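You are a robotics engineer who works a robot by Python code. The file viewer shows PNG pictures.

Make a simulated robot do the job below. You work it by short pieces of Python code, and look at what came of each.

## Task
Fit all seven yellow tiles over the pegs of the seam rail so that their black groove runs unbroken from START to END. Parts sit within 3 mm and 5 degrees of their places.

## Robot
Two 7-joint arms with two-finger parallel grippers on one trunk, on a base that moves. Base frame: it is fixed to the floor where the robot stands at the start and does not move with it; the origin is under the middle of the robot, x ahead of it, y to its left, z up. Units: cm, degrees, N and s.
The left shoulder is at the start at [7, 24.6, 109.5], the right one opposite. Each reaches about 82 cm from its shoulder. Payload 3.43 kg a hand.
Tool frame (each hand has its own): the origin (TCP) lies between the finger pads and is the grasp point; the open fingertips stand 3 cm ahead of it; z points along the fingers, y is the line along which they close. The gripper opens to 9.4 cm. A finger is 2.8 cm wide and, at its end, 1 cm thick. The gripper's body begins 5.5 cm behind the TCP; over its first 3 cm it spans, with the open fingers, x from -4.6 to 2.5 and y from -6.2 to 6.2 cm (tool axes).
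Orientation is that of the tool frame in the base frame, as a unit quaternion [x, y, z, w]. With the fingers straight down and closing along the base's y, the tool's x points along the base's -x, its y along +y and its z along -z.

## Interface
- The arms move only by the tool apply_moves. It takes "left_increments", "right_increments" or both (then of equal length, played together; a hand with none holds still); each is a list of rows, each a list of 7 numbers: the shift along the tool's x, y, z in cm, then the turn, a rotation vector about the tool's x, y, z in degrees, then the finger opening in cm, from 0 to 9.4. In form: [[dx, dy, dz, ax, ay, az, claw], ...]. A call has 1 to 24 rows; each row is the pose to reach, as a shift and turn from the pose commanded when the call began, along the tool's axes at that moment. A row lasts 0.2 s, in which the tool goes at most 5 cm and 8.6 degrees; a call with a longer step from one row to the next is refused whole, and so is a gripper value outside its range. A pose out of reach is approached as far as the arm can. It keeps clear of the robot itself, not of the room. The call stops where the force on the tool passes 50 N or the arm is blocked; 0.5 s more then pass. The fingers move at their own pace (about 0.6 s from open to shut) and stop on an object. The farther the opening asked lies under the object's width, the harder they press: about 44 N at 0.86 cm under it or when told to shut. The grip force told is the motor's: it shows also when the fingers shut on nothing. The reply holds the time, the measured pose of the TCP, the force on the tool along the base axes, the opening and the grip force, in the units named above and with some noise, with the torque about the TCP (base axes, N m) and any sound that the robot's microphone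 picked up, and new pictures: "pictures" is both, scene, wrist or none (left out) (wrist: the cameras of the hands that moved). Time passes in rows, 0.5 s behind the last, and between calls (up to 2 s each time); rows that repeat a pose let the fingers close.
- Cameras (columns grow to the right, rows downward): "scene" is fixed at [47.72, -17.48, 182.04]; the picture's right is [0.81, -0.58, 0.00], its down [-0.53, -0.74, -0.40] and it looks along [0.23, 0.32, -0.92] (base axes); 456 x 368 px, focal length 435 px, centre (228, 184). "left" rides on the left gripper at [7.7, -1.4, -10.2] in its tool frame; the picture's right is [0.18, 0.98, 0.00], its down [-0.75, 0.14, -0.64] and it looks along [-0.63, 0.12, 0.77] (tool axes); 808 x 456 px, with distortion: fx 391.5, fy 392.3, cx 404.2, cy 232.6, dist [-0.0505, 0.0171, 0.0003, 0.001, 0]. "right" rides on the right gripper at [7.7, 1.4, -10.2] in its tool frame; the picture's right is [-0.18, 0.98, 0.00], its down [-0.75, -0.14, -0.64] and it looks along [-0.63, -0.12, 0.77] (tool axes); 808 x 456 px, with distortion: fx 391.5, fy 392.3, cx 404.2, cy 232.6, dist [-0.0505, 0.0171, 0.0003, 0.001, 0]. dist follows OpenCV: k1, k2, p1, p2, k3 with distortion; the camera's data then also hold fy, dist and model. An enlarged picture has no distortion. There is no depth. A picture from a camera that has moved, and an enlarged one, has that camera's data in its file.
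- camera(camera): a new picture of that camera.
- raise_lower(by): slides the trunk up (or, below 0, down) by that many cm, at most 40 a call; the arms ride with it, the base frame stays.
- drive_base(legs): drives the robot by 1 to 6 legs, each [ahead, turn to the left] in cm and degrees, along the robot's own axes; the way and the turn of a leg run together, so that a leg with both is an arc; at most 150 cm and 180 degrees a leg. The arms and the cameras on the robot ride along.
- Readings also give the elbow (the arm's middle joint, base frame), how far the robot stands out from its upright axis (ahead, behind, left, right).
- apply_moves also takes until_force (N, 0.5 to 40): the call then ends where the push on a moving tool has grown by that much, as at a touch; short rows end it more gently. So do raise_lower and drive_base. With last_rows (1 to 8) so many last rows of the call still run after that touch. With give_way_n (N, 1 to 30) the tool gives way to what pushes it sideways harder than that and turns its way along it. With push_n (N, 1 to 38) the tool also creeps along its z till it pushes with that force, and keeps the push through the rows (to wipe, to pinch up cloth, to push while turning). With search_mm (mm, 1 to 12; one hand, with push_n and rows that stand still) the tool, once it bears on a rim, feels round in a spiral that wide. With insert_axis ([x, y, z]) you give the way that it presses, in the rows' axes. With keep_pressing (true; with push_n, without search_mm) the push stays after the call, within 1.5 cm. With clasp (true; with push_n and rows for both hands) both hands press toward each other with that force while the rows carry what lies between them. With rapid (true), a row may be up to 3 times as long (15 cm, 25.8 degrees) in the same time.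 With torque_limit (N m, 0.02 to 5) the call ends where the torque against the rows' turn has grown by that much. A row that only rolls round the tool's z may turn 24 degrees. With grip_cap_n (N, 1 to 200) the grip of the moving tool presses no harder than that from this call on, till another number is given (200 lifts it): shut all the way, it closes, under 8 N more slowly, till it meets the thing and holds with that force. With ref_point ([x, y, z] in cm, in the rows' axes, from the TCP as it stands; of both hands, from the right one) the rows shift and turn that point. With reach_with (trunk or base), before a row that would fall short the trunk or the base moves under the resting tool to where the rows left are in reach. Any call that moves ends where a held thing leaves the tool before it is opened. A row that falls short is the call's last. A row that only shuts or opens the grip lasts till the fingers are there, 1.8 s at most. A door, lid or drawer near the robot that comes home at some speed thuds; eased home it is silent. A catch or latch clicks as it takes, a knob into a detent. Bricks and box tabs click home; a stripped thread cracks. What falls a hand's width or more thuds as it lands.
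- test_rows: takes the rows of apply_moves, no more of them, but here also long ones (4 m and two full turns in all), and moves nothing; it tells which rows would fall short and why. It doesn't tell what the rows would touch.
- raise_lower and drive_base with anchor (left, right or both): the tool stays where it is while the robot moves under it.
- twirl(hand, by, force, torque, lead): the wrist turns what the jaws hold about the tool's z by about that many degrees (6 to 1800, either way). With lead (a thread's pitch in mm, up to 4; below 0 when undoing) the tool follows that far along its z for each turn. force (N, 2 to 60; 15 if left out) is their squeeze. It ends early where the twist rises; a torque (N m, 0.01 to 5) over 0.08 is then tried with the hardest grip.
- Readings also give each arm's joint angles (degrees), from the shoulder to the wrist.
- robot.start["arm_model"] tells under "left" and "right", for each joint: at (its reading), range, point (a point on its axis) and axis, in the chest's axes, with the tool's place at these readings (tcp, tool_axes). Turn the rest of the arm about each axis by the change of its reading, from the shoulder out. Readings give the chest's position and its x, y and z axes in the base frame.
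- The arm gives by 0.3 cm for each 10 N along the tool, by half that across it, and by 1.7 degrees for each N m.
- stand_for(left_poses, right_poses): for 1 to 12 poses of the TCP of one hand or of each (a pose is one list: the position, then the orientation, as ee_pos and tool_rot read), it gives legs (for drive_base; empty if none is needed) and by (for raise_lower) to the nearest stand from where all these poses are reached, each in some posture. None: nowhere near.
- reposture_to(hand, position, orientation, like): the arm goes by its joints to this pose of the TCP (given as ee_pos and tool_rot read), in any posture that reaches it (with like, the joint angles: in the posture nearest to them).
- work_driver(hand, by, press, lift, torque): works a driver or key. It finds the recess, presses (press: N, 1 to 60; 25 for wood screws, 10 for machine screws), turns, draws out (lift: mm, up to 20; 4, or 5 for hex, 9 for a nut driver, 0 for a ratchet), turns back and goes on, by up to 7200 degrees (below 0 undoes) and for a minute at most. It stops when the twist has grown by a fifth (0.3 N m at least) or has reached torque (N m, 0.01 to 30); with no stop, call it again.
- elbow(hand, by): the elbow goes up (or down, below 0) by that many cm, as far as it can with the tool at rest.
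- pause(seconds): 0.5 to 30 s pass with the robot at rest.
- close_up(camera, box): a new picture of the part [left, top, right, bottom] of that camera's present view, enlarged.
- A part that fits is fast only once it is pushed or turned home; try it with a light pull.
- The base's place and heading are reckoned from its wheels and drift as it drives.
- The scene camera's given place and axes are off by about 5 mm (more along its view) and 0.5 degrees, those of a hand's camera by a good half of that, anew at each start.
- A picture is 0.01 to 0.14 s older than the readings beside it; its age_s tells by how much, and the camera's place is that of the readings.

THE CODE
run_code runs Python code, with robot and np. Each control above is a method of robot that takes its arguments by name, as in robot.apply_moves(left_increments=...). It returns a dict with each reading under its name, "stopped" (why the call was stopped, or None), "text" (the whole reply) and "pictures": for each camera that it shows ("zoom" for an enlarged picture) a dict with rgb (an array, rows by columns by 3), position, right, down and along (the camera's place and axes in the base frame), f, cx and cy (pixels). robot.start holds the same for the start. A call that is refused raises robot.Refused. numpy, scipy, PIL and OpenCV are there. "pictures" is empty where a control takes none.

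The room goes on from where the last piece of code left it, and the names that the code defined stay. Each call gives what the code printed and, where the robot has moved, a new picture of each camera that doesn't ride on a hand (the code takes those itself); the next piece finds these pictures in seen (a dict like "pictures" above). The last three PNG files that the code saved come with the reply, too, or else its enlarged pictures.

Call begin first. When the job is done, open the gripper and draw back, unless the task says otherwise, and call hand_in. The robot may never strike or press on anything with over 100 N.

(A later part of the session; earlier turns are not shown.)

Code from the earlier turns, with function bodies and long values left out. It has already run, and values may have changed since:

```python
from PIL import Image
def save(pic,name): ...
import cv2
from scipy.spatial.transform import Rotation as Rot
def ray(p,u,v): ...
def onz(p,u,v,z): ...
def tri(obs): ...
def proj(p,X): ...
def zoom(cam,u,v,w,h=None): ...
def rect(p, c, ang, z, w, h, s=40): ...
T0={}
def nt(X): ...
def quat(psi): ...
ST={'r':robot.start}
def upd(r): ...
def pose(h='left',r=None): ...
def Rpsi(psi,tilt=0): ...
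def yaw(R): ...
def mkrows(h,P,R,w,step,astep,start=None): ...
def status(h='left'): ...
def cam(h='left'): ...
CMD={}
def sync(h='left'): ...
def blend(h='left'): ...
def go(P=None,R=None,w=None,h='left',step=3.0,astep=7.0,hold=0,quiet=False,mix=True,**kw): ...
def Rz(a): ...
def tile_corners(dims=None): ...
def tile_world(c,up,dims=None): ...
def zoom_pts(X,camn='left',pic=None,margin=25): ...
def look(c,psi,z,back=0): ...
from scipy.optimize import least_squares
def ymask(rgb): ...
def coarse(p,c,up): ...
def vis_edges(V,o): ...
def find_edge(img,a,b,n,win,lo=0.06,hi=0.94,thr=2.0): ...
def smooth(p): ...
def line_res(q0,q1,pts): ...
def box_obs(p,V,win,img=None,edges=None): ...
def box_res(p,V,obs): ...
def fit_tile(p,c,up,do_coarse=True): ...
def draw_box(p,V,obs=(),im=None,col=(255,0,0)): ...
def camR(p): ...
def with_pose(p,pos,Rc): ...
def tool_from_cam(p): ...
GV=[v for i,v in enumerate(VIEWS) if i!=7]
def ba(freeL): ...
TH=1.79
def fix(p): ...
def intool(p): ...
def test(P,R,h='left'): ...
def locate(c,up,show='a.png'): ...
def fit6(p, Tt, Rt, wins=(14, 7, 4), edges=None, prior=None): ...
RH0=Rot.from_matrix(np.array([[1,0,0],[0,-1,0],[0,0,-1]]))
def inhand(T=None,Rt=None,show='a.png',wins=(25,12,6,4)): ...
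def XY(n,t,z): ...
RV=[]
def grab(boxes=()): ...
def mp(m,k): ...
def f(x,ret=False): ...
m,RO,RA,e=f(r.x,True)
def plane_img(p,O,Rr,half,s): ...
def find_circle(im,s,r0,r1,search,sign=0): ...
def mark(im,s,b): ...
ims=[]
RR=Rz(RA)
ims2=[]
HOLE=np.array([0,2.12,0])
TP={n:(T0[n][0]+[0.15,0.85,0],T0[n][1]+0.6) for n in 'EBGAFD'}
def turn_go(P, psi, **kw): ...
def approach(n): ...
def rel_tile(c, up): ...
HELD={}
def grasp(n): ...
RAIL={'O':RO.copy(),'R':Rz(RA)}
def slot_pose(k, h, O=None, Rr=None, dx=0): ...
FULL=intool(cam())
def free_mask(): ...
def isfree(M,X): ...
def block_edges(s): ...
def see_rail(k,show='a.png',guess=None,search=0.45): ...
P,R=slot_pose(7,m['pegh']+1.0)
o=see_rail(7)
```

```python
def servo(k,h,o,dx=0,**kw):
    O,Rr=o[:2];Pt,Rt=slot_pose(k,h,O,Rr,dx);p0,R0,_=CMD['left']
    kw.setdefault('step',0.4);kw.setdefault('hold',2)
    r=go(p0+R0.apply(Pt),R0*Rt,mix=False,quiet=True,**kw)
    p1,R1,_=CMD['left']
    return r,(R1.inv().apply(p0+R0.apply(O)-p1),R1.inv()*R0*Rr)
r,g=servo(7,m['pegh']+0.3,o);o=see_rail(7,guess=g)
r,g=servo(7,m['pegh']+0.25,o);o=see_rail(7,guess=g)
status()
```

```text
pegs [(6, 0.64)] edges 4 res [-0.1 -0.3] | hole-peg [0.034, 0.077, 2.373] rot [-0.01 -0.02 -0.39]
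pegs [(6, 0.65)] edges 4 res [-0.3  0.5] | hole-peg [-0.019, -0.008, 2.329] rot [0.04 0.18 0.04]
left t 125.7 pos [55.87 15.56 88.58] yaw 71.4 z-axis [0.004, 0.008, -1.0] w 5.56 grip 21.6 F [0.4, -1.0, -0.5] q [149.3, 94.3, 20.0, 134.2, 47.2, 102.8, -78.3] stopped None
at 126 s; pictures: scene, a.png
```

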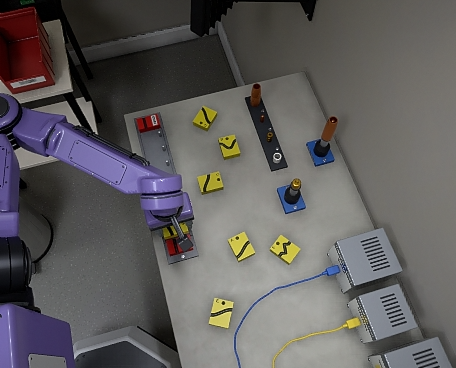

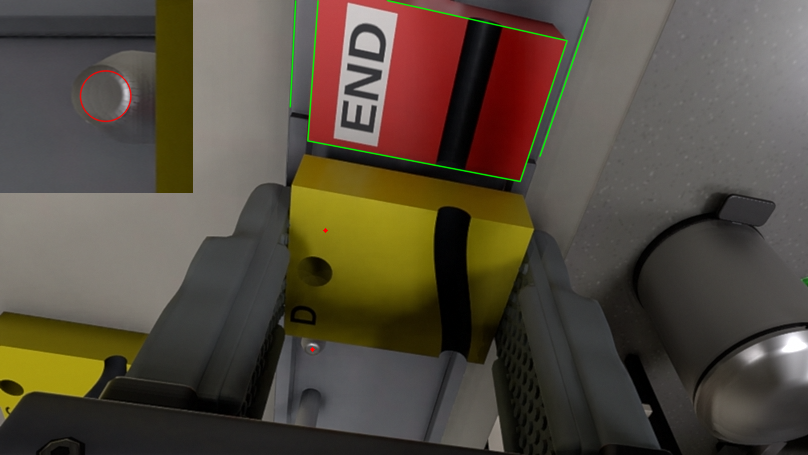

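```python
r,g=servo(7,1.25,o,dx=-0.02,step=0.1,until_force=4)
status();o=see_rail(7,guess=g);inhand(show='b.png')
```

```text
left t 128.5 pos [55.85 15.64 87.54] yaw 71.4 z-axis [-0.003, -0.002, -1.0] w 5.56 grip 21.9 F [-0.7, -2.6, 0.3] q [148.7, 94.1, 18.4, 133.3, 47.8, 100.0, -77.7] stopped None
pegs [(6, 0.62)] edges 3 res [ 0.  -0.3] | hole-peg [-0.04, -0.015, 1.254] rot [-0.02 -0.07 -0.03]
in hand [-0.166, -0.007, 1.82] rot [-0.49  2.33 -0.16] err 0.26
at 129 s; pictures: scene, a.png, b.png
```

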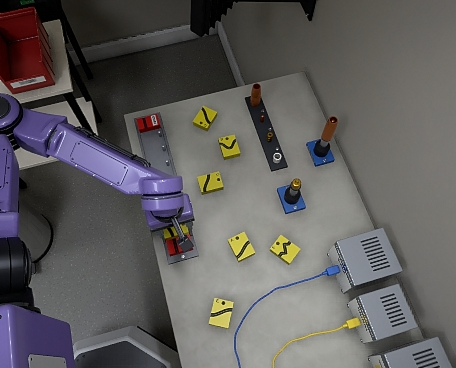

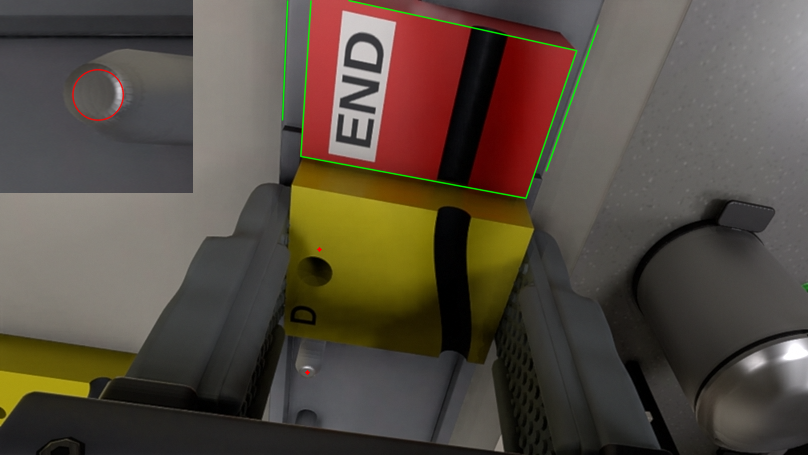

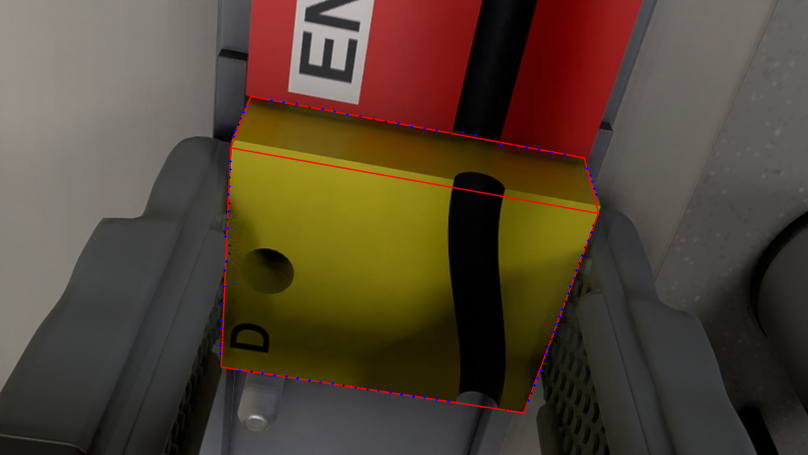

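```python
r,g=servo(7,-0.25,o,dx=-0.01,step=0.1,until_force=6)
status();o=see_rail(7,guess=g)
r=upd(robot.pause(seconds=0.6));print(r['left_mean force'],r['left_wrist_torque'])
save(robot.close_up(camera='left',box=[250,80,550,249])['pictures']['zoom'],'b.png')
```

```text
left t 132.7 pos [55.85 15.52 86.18] yaw 71.4 z-axis [-0.003, 0.0, -1.0] w 5.56 grip 21.6 F [0.0, -0.3, 1.4] q [148.5, 91.9, 15.8, 132.7, 49.2, 95.4, -74.8] stopped stopped in row 18 (left hand): the force on the tool changed by as much as was asked; the commanded pose now lies on the row's line, as far along as the tool got
left t 132.7 pos [55.85 15.52 86.18] yaw 71.4 z-axis [-0.003, 0.0, -1.0] w 5.56 grip 21.6 F [0.0, -0.3, 1.4] q [148.5, 91.9, 15.8, 132.7, 49.2, 95.4, -74.8] stopped stopped in row 18 (left hand): the force on the tool changed by as much as was asked; the commanded pose now lies on the row's line, as far along as the tool got
pegs [] edges 3 res [] | hole-peg [-0.025, 0.002, -0.082] rot [-0.05 -0.15  0.06]
[-0.32, 0.47, 0.69] [-0.01, 0.05, 0.01]
at 133 s; pictures: scene, a.png, b.png
```

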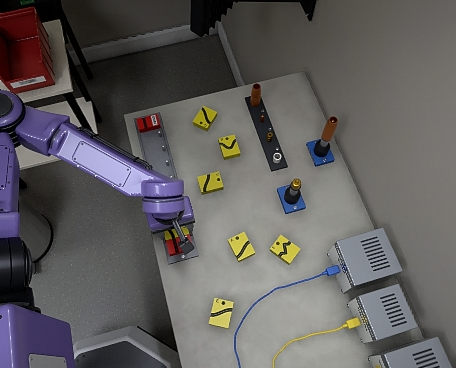

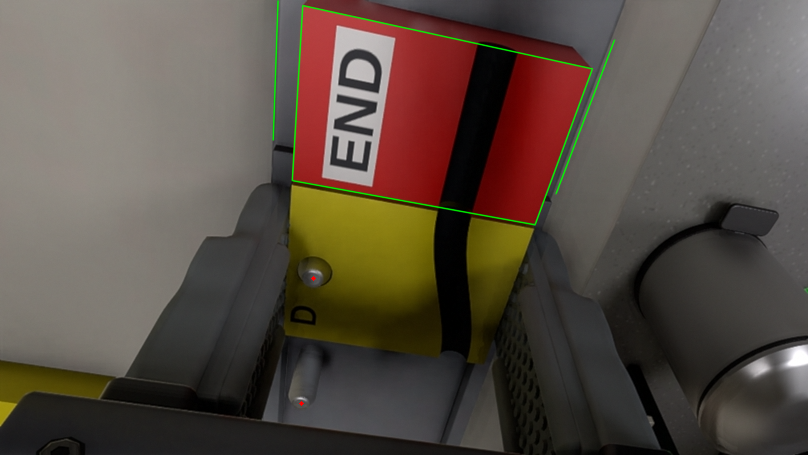

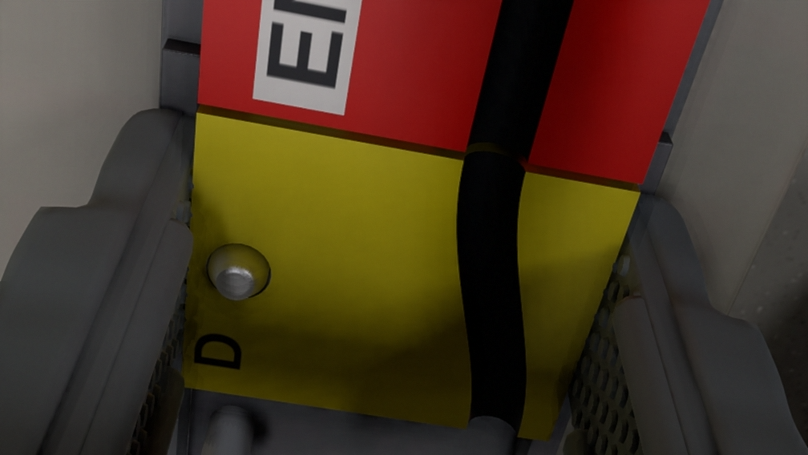

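```python
d=1.79-m['bh'];m['bh']+=d;m['pegh']+=d;m['wh']+=d;RAIL['O'][2]-=d
def release(name='a.png'):
    go(w=6.8,hold=3,quiet=True,mix=False)
    P=CMD['left'][0].copy();go(P+[0,0,2.5],step=0.6,quiet=True,until_force=8);go(P+[0,0,8],step=2,hold=1)
    save(robot.close_up(camera='left',box=[200,0,620,237])['pictures']['zoom'],name)
release('d.png')
im_d=np.array(Image.open('d.png'))
ok=approach('C') and grasp('C');print(ok)
Image.fromarray(im_d).save('d2.png')
```

```text
left t 136.9 pos [55.99 15.5  94.42] yaw 71.4 z-axis [0.0, 0.0, -1.0] w 6.76 grip 0.1 F [0.1, 0.5, -0.2] q [152.1, 95.2, 28.8, 135.0, 49.1, 115.1, -84.8] stopped None
tile [69.63 21.12 83.62] up -19.41 err 0.11
left t 140.8 pos [69.71 21.08 88.14] yaw 70.6 z-axis [0.002, 0.004, -1.0] w 7.56 grip 0.0 F [-0.2, 0.0, 0.2] q [132.7, 72.8, 30.0, 102.1, 73.9, 82.7, -92.1] stopped None
tile [69.51 21.19 83.62] up -19.39 err 0.11
in hand [-0.047, -0.008, 2.11] rot [0.14 0.38 0.03] err 0.15
left t 147.8 pos [69.4  21.09 92.58] yaw 70.6 z-axis [0.002, 0.004, -1.0] w 5.57 grip 22.5 F [-0.8, -0.1, 0.4] q [141.1, 74.8, 29.0, 103.9, 71.6, 91.8, -95.8] stopped None
in hand [-0.065, -0.008, 2.064] rot [-0.01  0.44 -0.03] err 0.13
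True
at 148 s; pictures: scene, a.png, c.png, d2.png
```

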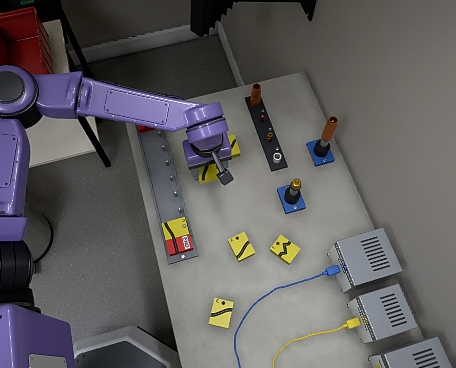

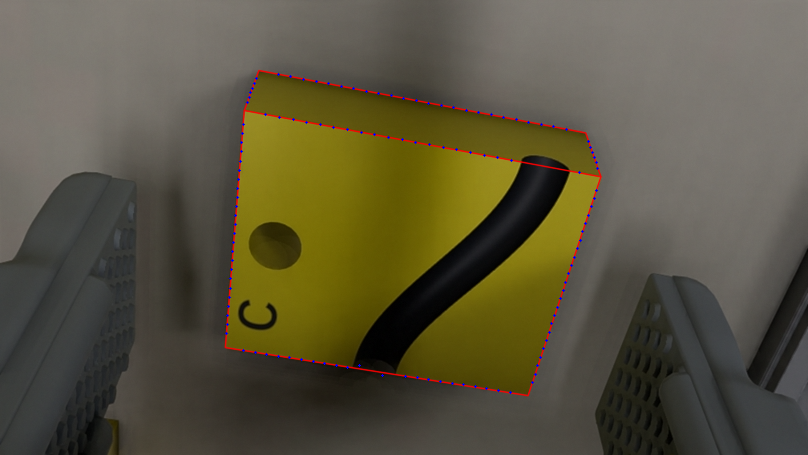

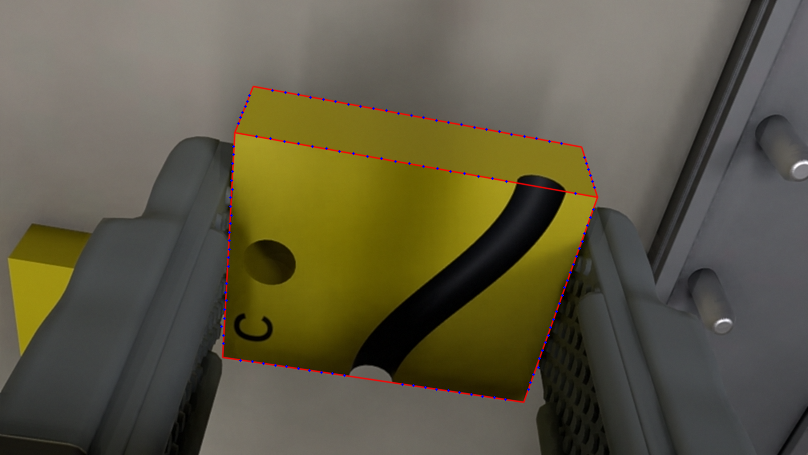

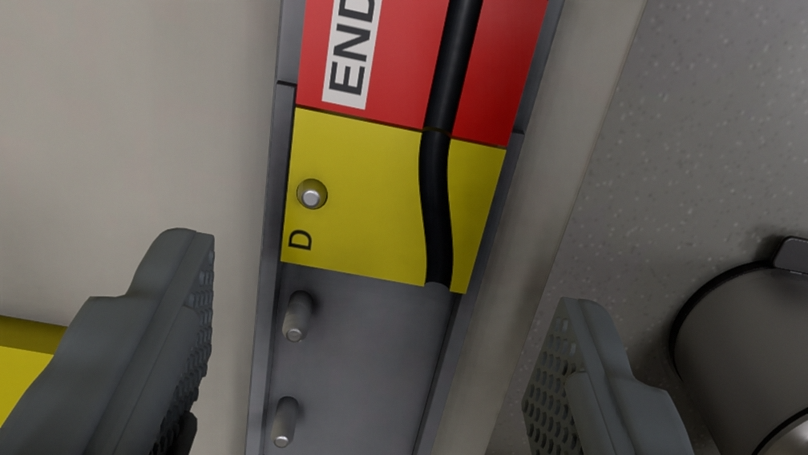

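```python
def recheck(update=True):
    z=intool(robot.close_up(camera='left',box=[220,60,580,263])['pictures']['zoom'])
    T,Rt,obs,e=fit6(z,HELD['T'],HELD['R'],wins=(5,3))
    dT=T-HELD['T'];dR=(Rt*HELD['R'].inv()).as_rotvec(degrees=True);print('held change',np.round(dT,3).tolist(),dR,'err %.2f'%e,'pts',sum(len(p) for _,p in obs))
    ok=np.linalg.norm(dT)<0.08 and np.linalg.norm(dR)<0.7 and e<0.4
    if ok and update: HELD['T']=(T+HELD['T'])/2;HELD['R']=Rot.concatenate([Rt,HELD['R']]).mean()
    return ok
def hover(k,dx=-0.02):
    P,R=slot_pose(k,m['pegh']+0.6)
    turn_go(P+[0,0,4],yaw(R),quiet=True)
    go(P,R,step=1.0,hold=2,quiet=True)
    ok=recheck();o=see_rail(k)
    if not ok or abs(o[2][:2]).max()>0.4: return o,False
    for i in range(4):
        r,g=servo(k,m['pegh']+0.25,o,dx=dx);o=see_rail(k,guess=g,search=0.3)
        if abs(o[2][0]-dx)<0.03 and abs(o[2][1])<0.035 and abs(o[3][2])<0.3: return o,True
    return o,False
o,ok=hover(6);print(ok);status()
```

```text
held change [0.008, 0.0, -0.008] [0.01 0.09 0.03] err 0.07 pts 123
pegs [(7, 0.85)] edges 0 res [-0. -0.] | hole-peg [0.106, 0.014, 2.701] rot [-0.01 -0.04 -0.01]
pegs [(5, 0.57), (7, 0.85)] edges 0 res [-0. -0.  0.  0.] | hole-peg [-0.06, -0.036, 2.271] rot [-0.    0.   -0.06]
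pegs [(5, 0.59), (7, 0.85)] edges 0 res [-0. -0.  0.  0.] | hole-peg [-0.048, 0.071, 2.347] rot [-0.    0.   -0.05]
pegs [(5, 0.58), (7, 0.86)] edges 0 res [-0. -0.  0.  0.] | hole-peg [-0.051, 0.039, 2.386] rot [-0.    0.   -0.03]
pegs [(5, 0.59), (7, 0.86)] edges 0 res [-0.  0.  0. -0.] | hole-peg [-0.001, -0.064, 2.467] rot [-0.    0.   -0.03]
False
left t 153.8 pos [57.16 19.7  88.88] yaw 71.2 z-axis [0.001, 0.008, -1.0] w 5.57 grip 22.5 F [0.8, -0.2, -0.3] q [146.0, 106.8, 28.6, 131.2, 36.3, 116.0, -96.2] stopped None
at 154 s; pictures: scene, a.png
```

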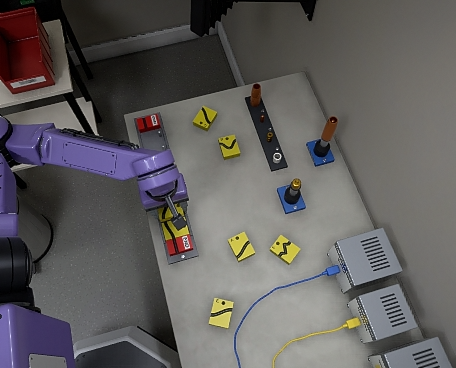

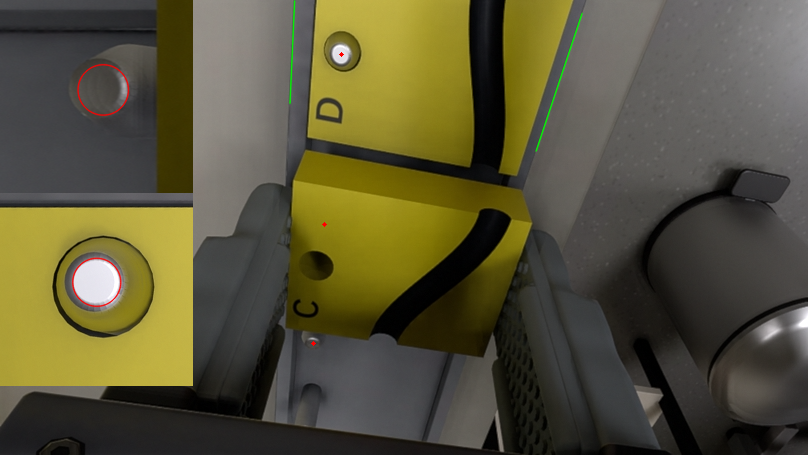

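```python
def servo(k,h,o,dx=0,gain=0.6,**kw):
    O,Rr,hole,rot=o;Pt,Rt=slot_pose(k,h,O,Rr,dx);p0,R0,_=CMD['left']
    e=np.array([hole[0]-dx,hole[1],0]);g_=gain if np.linalg.norm(e)<0.15 else 0.85
    Pt=Pt+Rr.apply(e)*(1-g_)
    kw.setdefault('step',0.4);kw.setdefault('hold',2)
    r=go(p0+R0.apply(Pt),R0*Rt,mix=False,quiet=True,**kw)
    p1,R1,_=CMD['left']
    return r,(R1.inv().apply(p0+R0.apply(O)-p1),R1.inv()*R0*Rr)
def insert(k,o,dx=-0.02):
    r,g=servo(k,1.3,o,dx=dx,step=0.1,until_force=4)
    print('F',r['left_contact_force'],r['stopped'])
    o=see_rail(k,guess=g,search=0.3)
    if r['stopped']: return o,False
    r,g=servo(k,-0.25,o,dx=-0.005,step=0.1,until_force=6)
    o=see_rail(k,guess=g,search=0.3)
    r=upd(robot.pause(seconds=0.5));print('mean F',r['left_mean force'])
    save(robot.close_up(camera='left',box=[250,80,550,249])['pictures']['zoom'],'b.png')
    return o,abs(o[2][2])<0.15
o,ok=insert(6,o);print(ok)
```

```text
F [-1.7, -2.6, 1.2] None
pegs [(5, 0.57), (7, 0.85)] edges 0 res [-0.1 -0.   0.   0. ] | hole-peg [-0.054, 0.051, 1.353] rot [-0.    0.   -0.14]
left t 161.1 pos [57.29 19.79 86.49] yaw 71.6 z-axis [0.002, 0.004, -1.0] w 5.57 grip 22.4 F [1.2, -0.9, 0.2] q [146.2, 107.2, 24.1, 129.9, 35.8, 111.0, -93.5] stopped stopped in row 19 (left hand): the force on the tool changed by as much as was asked; the commanded pose now lies on the row's line, as far along as the tool got
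pegs [(5, 0.56), (7, 0.84)] edges 0 res [ 0.1  0.  -0.1 -0. ] | hole-peg [-0.031, -0.025, -0.021] rot [ 0.03 -0.23  0.4 ]
mean F [0.41, -0.52, 0.6]
True
at 162 s; pictures: scene, a.png, b.png
```

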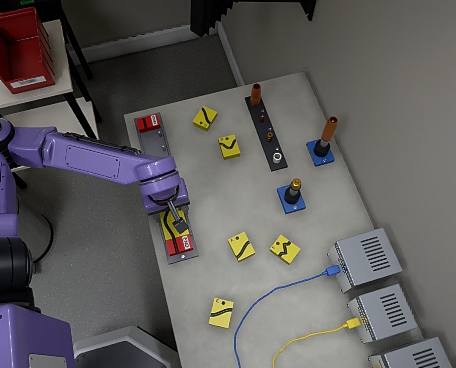

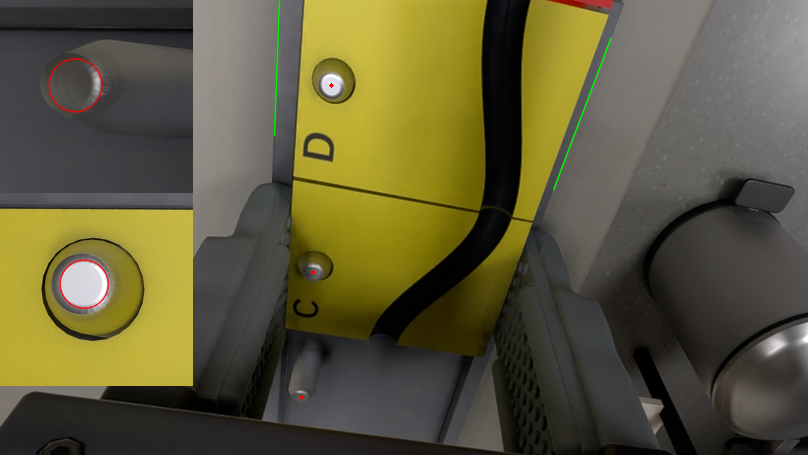

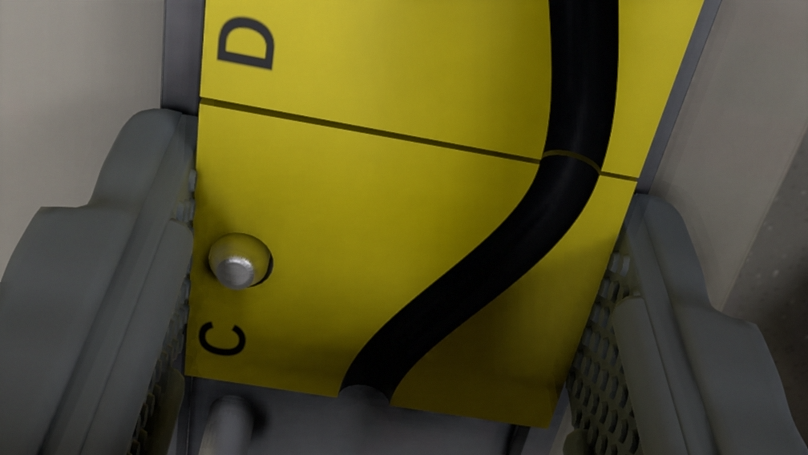

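```python
print('elbow',ST['r']['left_elbow'])
release('d.png');im_d=np.array(Image.open('d.png'))
ok=approach('F') and grasp('F');print(ok,ST['r']['left_elbow'])
Image.fromarray(im_d).save('d2.png')
```

```text
elbow [33.74, 43.67, 105.62]
left t 165.6 pos [57.36 19.91 94.41] yaw 71.6 z-axis [0.002, 0.004, -1.0] w 6.75 grip 0.0 F [0.1, 0.2, -0.2] q [145.5, 104.3, 38.6, 132.0, 39.2, 125.0, -99.9] stopped None
tile [74.25 -2.9  83.63] up 106.89 err 0.16
left t 172.6 pos [74.41 -2.88 88.26] yaw 196.9 z-axis [0.004, 0.001, -1.0] w 7.57 grip 0.1 F [-0.4, 0.3, -0.4] q [106.6, 33.1, 53.8, 78.1, 87.7, 79.9, 50.1] stopped None
tile [74.3  -2.87 83.56] up 106.83 err 0.16
in hand [0.103, 0.054, 1.885] rot [0.11 0.04 0.13] err 0.09
left t 179.6 pos [74.03 -2.86 92.43] yaw 196.9 z-axis [0.004, 0.001, -1.0] w 5.58 grip 23.3 F [0.6, 0.3, 0.3] q [111.7, 34.3, 54.1, 80.5, 87.9, 84.6, 48.7] stopped None
in hand [0.128, -0.007, 1.796] rot [ 0.02 -0.05  0.07] err 0.12
True [53.83, 22.39, 121.47]
at 180 s; pictures: scene, a.png, c.png, d2.png
```

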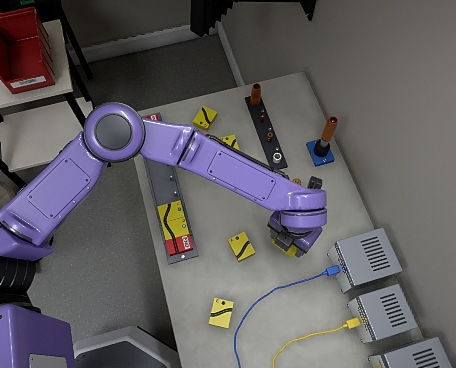

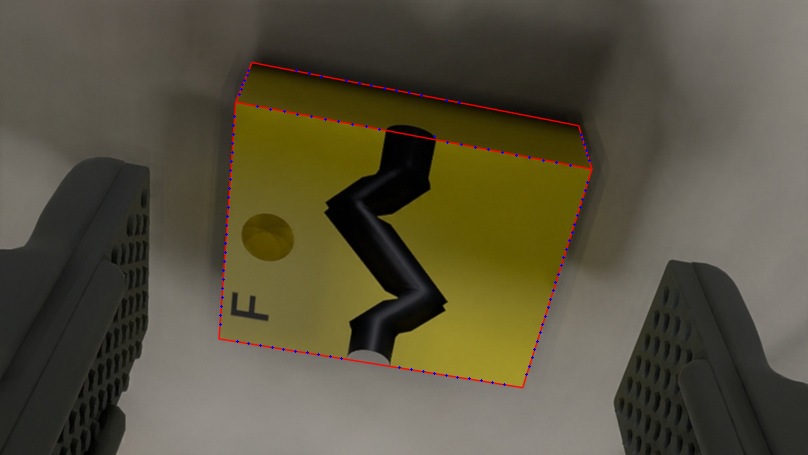

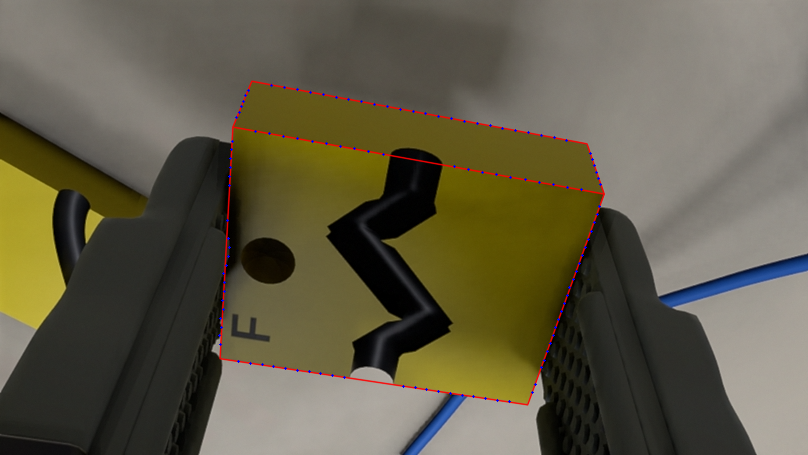

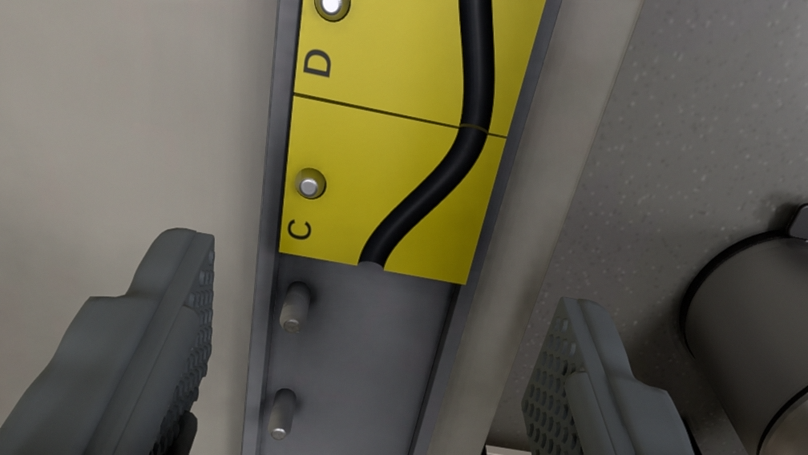

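```python
def hover(k,dx=-0.02):
    P,R=slot_pose(k,m['pegh']+0.6)
    turn_go(P+[0,0,4],yaw(R),quiet=True)
    go(P,R,step=1.0,hold=2,quiet=True)
    ok=recheck();o=see_rail(k)
    if not ok or abs(o[2][:2]).max()>0.4: return o,False
    for i in range(5):
        r,g=servo(k,m['pegh']+0.2,o,dx=dx);o=see_rail(k,guess=g,search=0.3)
        if abs(o[2][0]-dx)<0.035 and abs(o[2][1])<0.05 and abs(o[3][2])<0.3: return o,True
    return o,False
o,ok=hover(5);print(ok,ST['r']['left_elbow'])
Image.open('a.png').save('c.png')
if ok: o,ok=insert(5,o);print(ok)
```

```text
held change [0.004, -0.001, -0.009] [0.02 0.11 0.04] err 0.07 pts 119
pegs [(6, 0.85)] edges 0 res [-0. -0.] | hole-peg [0.05, 0.063, 2.725] rot [ 0.01 -0.06 -0.01]
pegs [(6, 0.85)] edges 0 res [0. 0.] | hole-peg [0.001, -0.005, 2.329] rot [ 0.  0. -0.]
True [32.03, 44.16, 105.41]
F [0.0, -0.3, 0.5] None
pegs [(6, 0.84)] edges 0 res [ 0. -0.] | hole-peg [0.025, -0.01, 1.29] rot [-0.  0. -0.]
left t 193.9 pos [58.73 24.07 86.13] yaw 71.4 z-axis [-0.002, -0.001, -1.0] w 5.58 grip 22.3 F [-0.1, 0.5, 0.8] q [139.2, 111.1, 33.7, 125.1, 35.3, 112.1, -103.8] stopped stopped in row 18 (left hand): the force on the tool changed by as much as was asked; the commanded pose now lies on the row's line, as far along as the tool got
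pegs [(6, 0.83)] edges 0 res [-0.  0.] | hole-peg [-0.027, -0.024, 0.021] rot [-0.03 -0.1   0.06]
mean F [-0.77, 0.21, 0.08]
True
at 194 s; pictures: scene, c.png, a.png, b.png
```

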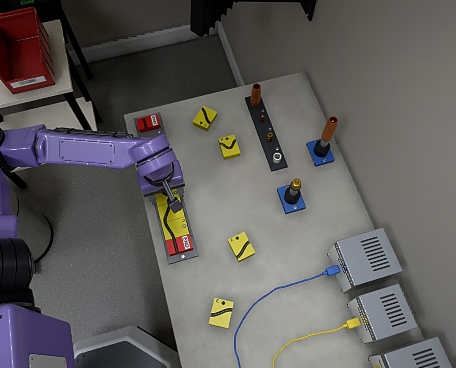

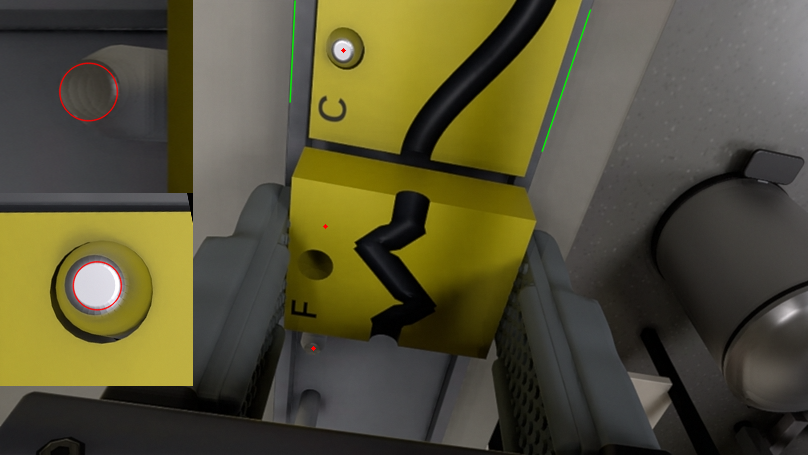

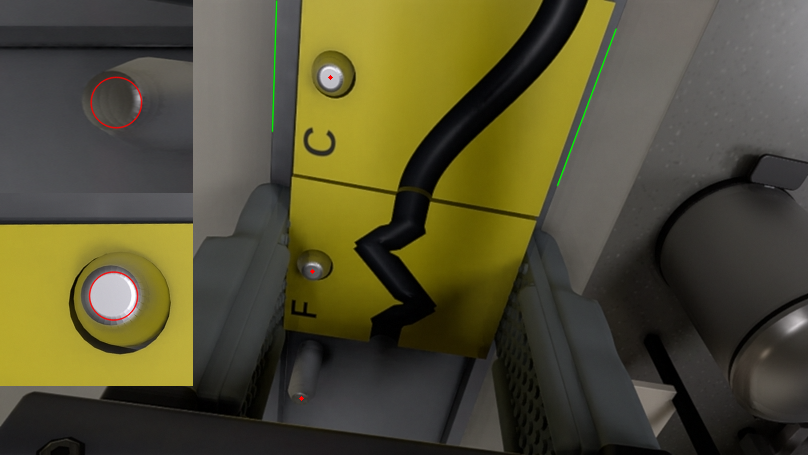

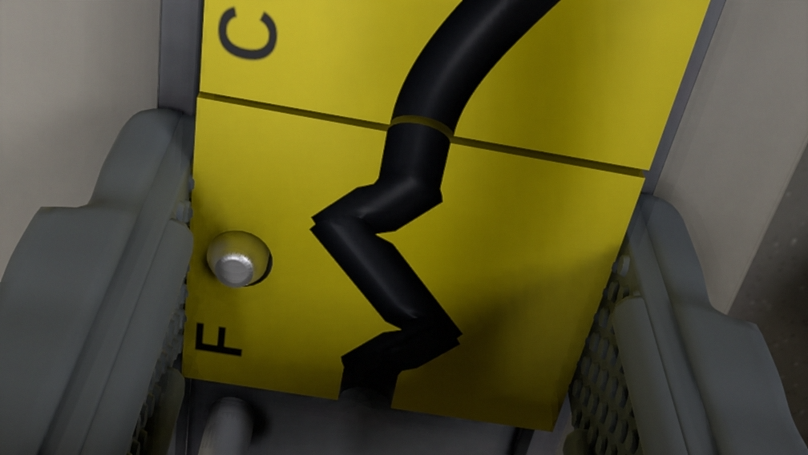

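```python
release('d.png');im_d=np.array(Image.open('d.png'))
ok=approach('A') and grasp('A');print(ok,ST['r']['left_elbow'])
Image.fromarray(im_d).save('d2.png')
```

```text
left t 198.0 pos [58.82 24.13 94.27] yaw 71.4 z-axis [-0.002, -0.001, -1.0] w 6.78 grip 0.0 F [0.6, -0.3, -0.2] q [137.4, 107.8, 48.3, 127.3, 37.4, 126.4, -110.0] stopped None
tile [66.4   3.58 83.62] up 81.58 err 0.19
left t 204.0 pos [66.58  3.74 88.08] yaw 171.4 z-axis [0.0, 0.002, -1.0] w 7.56 grip 0.1 F [0.4, 0.5, 0.0] q [117.1, 50.3, 46.7, 105.4, 80.0, 77.1, 35.2] stopped None
tile [66.27  3.42 83.53] up 81.62 err 0.24
in hand [-0.024, 0.031, 1.971] rot [-0.11  0.17 -0.14] err 0.10
left t 211.9 pos [66.29  3.51 92.59] yaw 171.9 z-axis [0.0, 0.002, -1.0] w 5.54 grip 22.4 F [-0.2, -0.1, -1.2] q [122.9, 51.3, 47.4, 106.8, 81.5, 83.0, 32.7] stopped None
in hand [-0.025, -0.006, 1.973] rot [-0.2   0.07  0.24] err 0.09
True [50.04, 30.93, 122.32]
at 212 s; pictures: scene, a.png, c.png, d2.png
```

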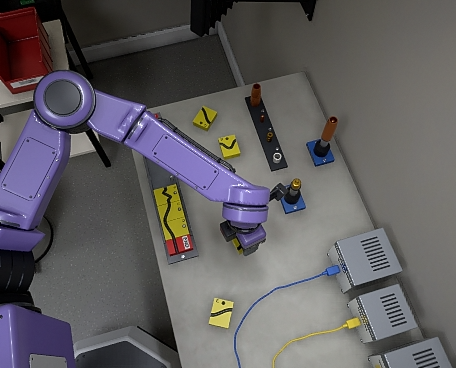

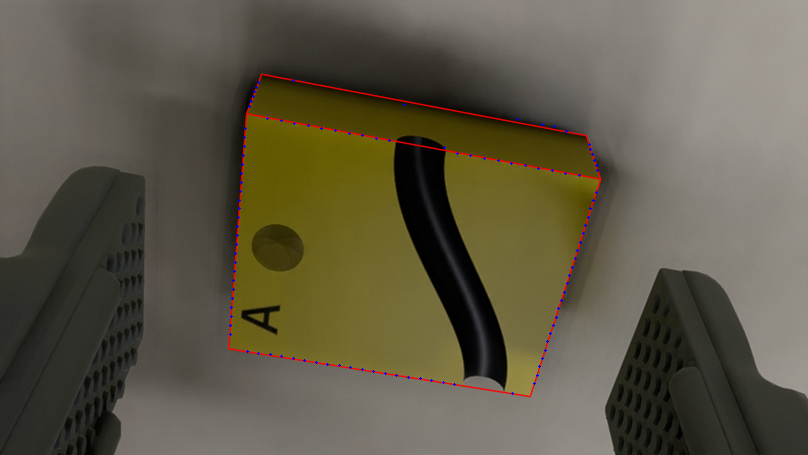

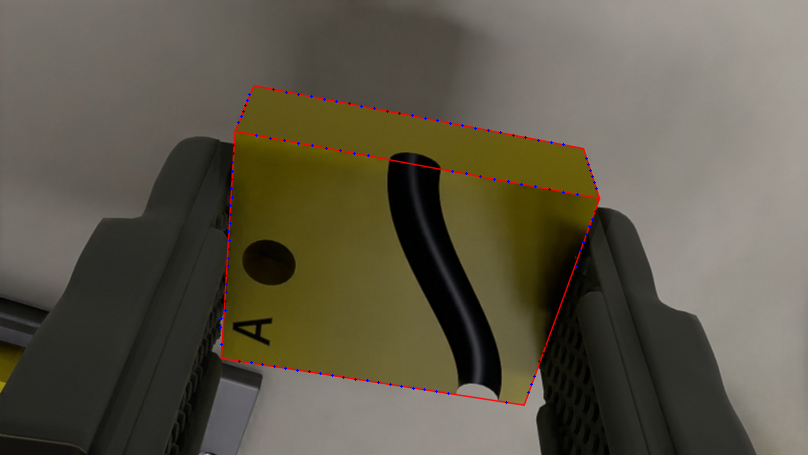

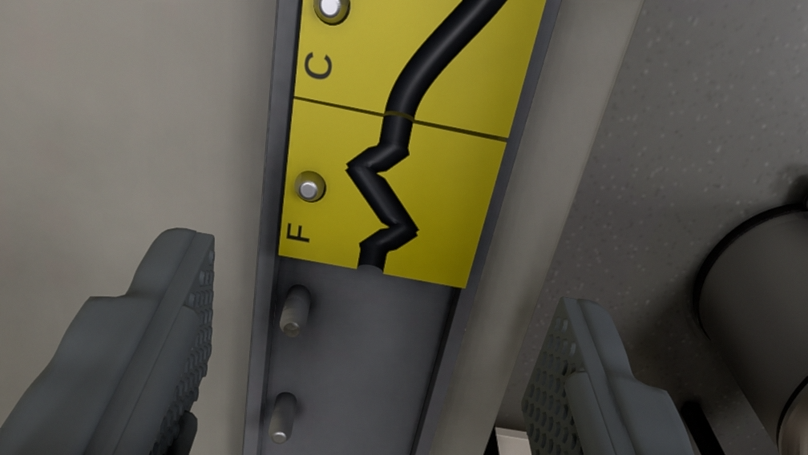

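```python
def neighbour(k,o):
    O,Rr=o[:2];M=free_mask()
    z=intool(robot.close_up(camera='left',box=[270,0,540,152])['pictures']['zoom']);img=smooth(z)
    K=tile_corners()[:4];x=np.zeros(4)
    def V(x): return O+Rr.apply(Rz(x[3]).apply(K)+[(k-3)*m['pitch']+x[0],-0.01+x[1],TH+x[2]])
    for win in (14,5):
        obs=[];v=V(x)
        for a,b in ((3,0),(0,1),(2,3)):
            ts=np.linspace(0.04,0.96,30);ok=isfree(M,v[a]+ts[:,None]*(v[b]-v[a]))
            if ok.sum()<5: continue
            q=proj(z,[v[a]+ts[ok][0]*(v[b]-v[a]),v[a]+ts[ok][-1]*(v[b]-v[a])]);obs.append((a,b,find_edge(img,q[0],q[1],int(ok.sum()),win,0,1)))
        def f(x):
            q=proj(z,V(x));return np.concatenate([line_res(q[a],q[b],p) for a,b,p in obs]+[x/[0.2,0.2,0.2,2]])
        r=least_squares(f,x,loss='cauchy',f_scale=0.7);x=r.x
    v=Rr.inv().apply(V(x)-O);hv=Rr.inv().apply(HELD['R'].apply(tile_corners())+HELD['T']-O)
    gap=np.array([v[0,0]-hv[5,0],v[3,0]-hv[6,0]])
    print('neighbour',np.round(x,3).tolist(),'edges',len(obs),'gap far/near',np.round(gap,3).tolist());return gap
o,ok=hover(4);gap=neighbour(4,o);print(ok,ST['r']['left_elbow'])
Image.open('a.png').save('c.png')
if ok and gap.min()>0.03: o,ok=insert(4,o);print(ok)
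```

```text
held change [0.006, -0.0, -0.009] [0.14 0.12 0.03] err 0.12 pts 122
pegs [(5, 0.83)] edges 0 res [ 0. -0.] | hole-peg [0.143, -0.079, 2.693] rot [ 0.09 -0.06 -0.02]
pegs [(5, 0.83)] edges 0 res [-0.  0.] | hole-peg [-0.047, 0.095, 2.35] rot [ 0. -0.  0.]
pegs [(5, 0.83)] edges 0 res [0. 0.] | hole-peg [-0.086, 0.02, 2.342] rot [ 0. -0.  0.]
pegs [(5, 0.83)] edges 0 res [ 0. -0.] | hole-peg [-0.006, -0.001, 2.319] rot [-0.  0. -0.]
neighbour [-0.043, -0.023, 0.024, -0.019] edges 3 gap far/near [0.047, 0.046]
True [30.61, 44.18, 105.25]
F [0.1, -0.4, -0.4] None
pegs [(5, 0.82)] edges 0 res [-0. -0.] | hole-peg [0.035, 0.014, 1.288] rot [-0.  0. -0.]
pegs [(5, 0.81)] edges 0 res [-0.  0.] | hole-peg [-0.112, 0.064, -0.21] rot [ 0. -0.  0.]
mean F [-1.09, -1.0, 4.96]
False
at 226 s; pictures: scene, c.png, a.png, b.png
```

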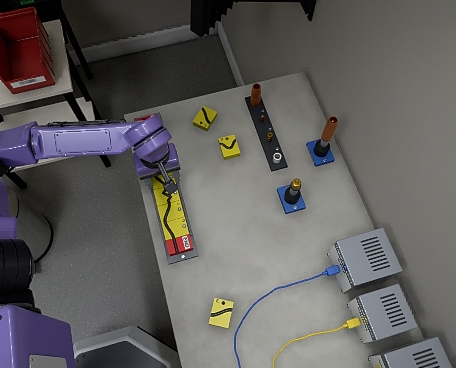

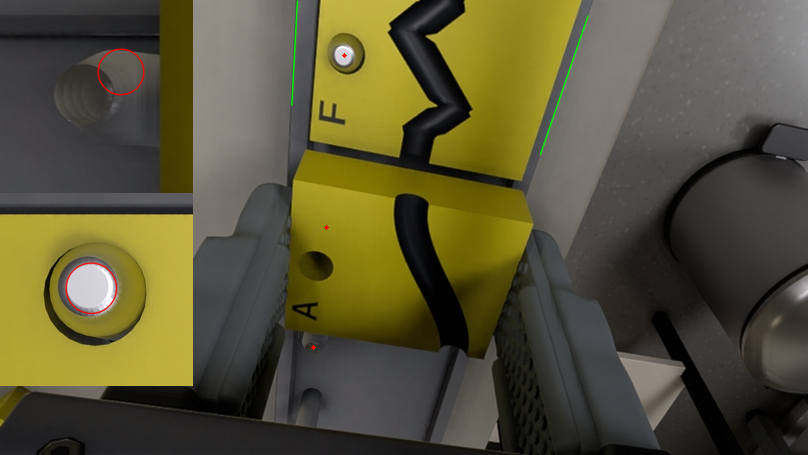

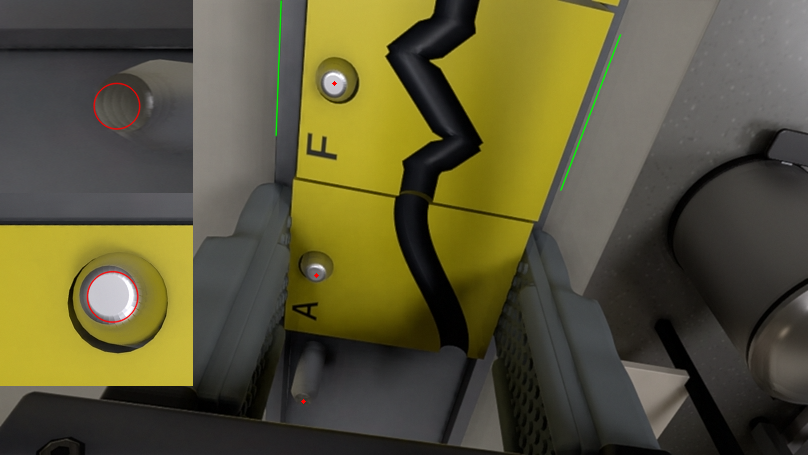

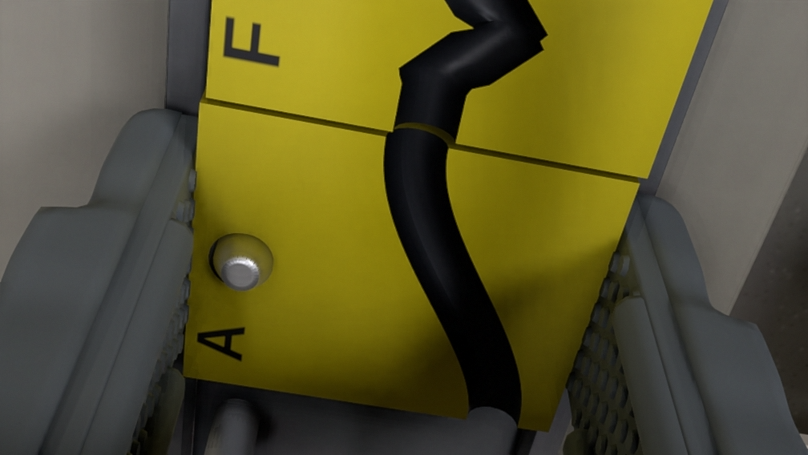

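```python
p0,R0,_=CMD['left']
go(p0+RAIL['R'].apply([0.02,-0.06,0.14]),hold=3,mix=False)
o=see_rail(4,search=0.3);neighbour(4,o)
r=upd(robot.pause(seconds=0.5));print('mean F',r['left_mean force'])
save(robot.close_up(camera='left',box=[250,80,550,249])['pictures']['zoom'],'b.png')
```

```text
left t 227.0 pos [60.24 28.2  86.42] yaw 71.4 z-axis [0.004, -0.002, -1.0] w 5.54 grip 22.2 F [1.4, -1.3, 3.3] q [136.5, 113.6, 39.5, 120.1, 34.8, 113.4, -112.6] stopped None
pegs [(5, 0.82)] edges 0 res [-0. -0.] | hole-peg [-0.07, -0.005, -0.078] rot [ 0. -0.  0.]
neighbour [0.0, -0.019, -0.05, 0.011] edges 2 gap far/near [0.153, 0.154]
mean F [0.94, -0.69, 2.88]
at 228 s; pictures: scene, a.png, b.png
```

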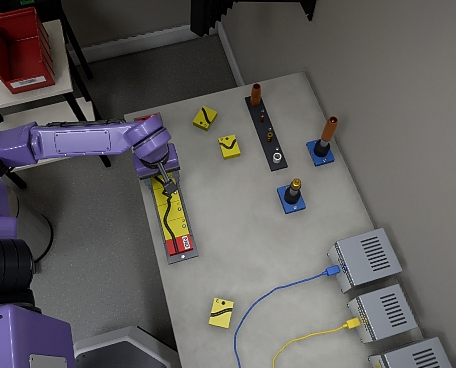

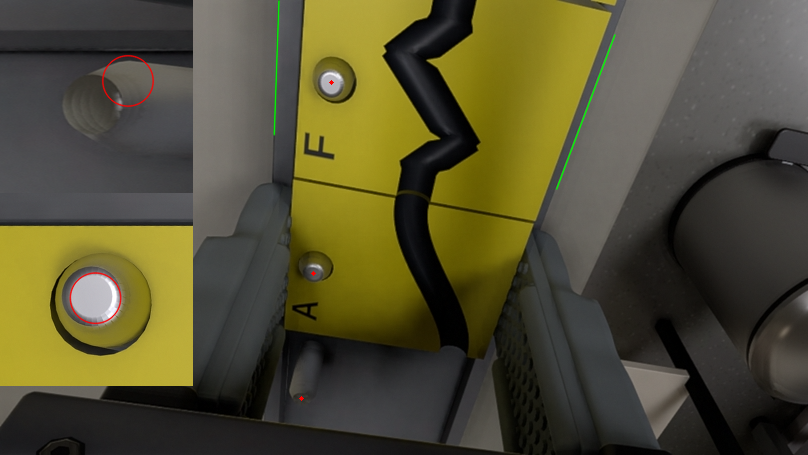

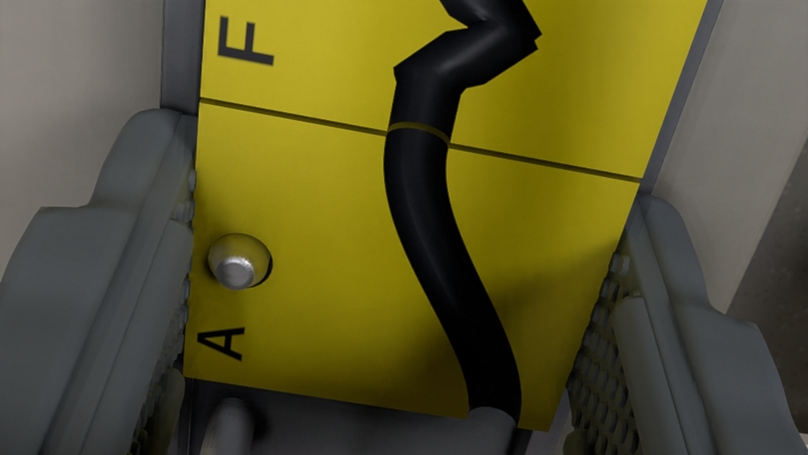

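```python
release('d.png');im_d=np.array(Image.open('d.png'))
ok=approach('G') and grasp('G');print(ok,ST['r']['left_elbow'])
Image.fromarray(im_d).save('d2.png')
```

```text
left t 231.3 pos [60.28 28.23 94.08] yaw 71.4 z-axis [0.004, -0.002, -1.0] w 6.77 grip 0.2 F [0.0, 0.0, 0.2] q [133.6, 110.2, 53.9, 122.1, 35.9, 127.1, -118.8] stopped None
tile [79.09 37.6  83.53] up -152.75 err 0.23
left t 241.6 pos [79.13 37.73 88.24] yaw 297.1 z-axis [0.001, -0.003, -1.0] w 7.55 grip 0.0 F [0.0, -0.4, -0.6] q [115.3, 67.0, 37.2, 60.0, 90.2, 83.6, 96.6] stopped None
tile [79.09 37.56 83.57] up -153.13 err 0.24
in hand [0.754, 0.241, 0.123] rot [-1.44 -3.13 -0.44] err 0.10
off
False [47.47, 36.84, 116.24]
at 243 s; pictures: scene, b.png, a.png, d2.png
```

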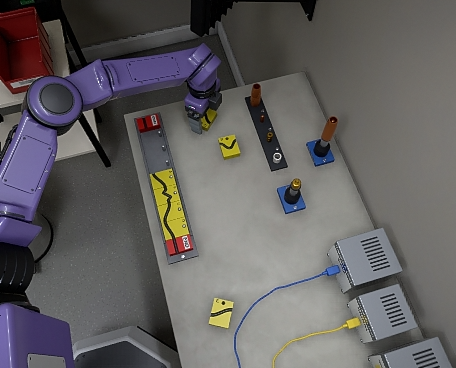

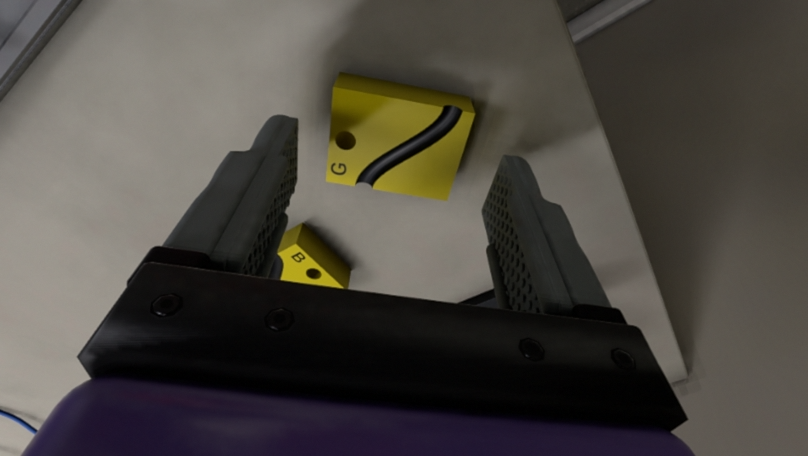

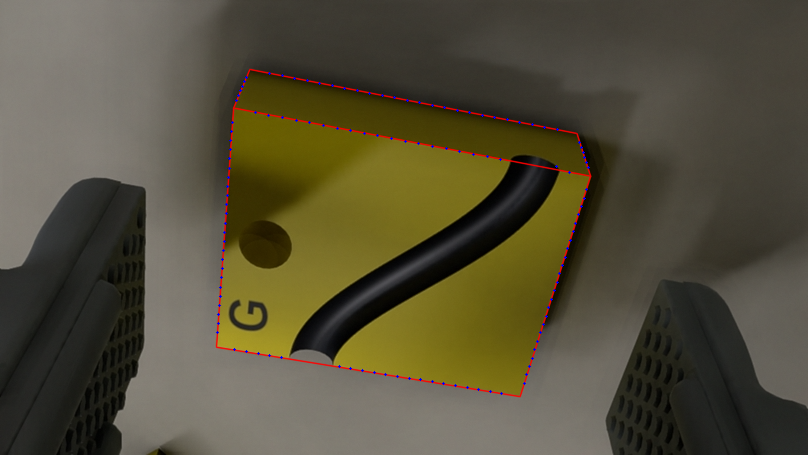

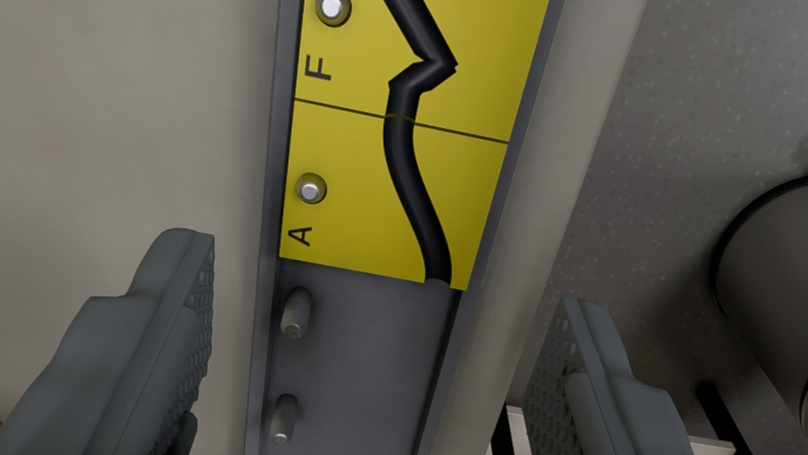

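```python
status()
inhand(show='a.png')
z=intool(robot.close_up(camera='left',box=[220,60,580,263])['pictures']['zoom'])
T,Rt,obs,e=fit6(z,np.array([0,0,1.95]),RH0,wins=(16,8,4));print(T,(Rt*RH0.inv()).as_rotvec(degrees=True),e)
Image.fromarray((ymask(z['rgb'])*255).astype(np.uint8)).save('b.png')
```

```text
left t 243.3 pos [78.87 37.54 85.57] yaw 297.1 z-axis [0.001, -0.003, -1.0] w 7.55 grip 0.0 F [-0.1, 0.1, -0.4] q [110.3, 66.3, 38.3, 58.9, 93.1, 79.4, 97.6] stopped None
in hand [0.754, 0.242, 0.124] rot [-1.27 -3.16 -0.4 ] err 0.11
[-0.07 -0.01  1.99] [-0.06  0.35  0.15] 0.12735749868327445
at 243 s; pictures: a.png, b.png
```

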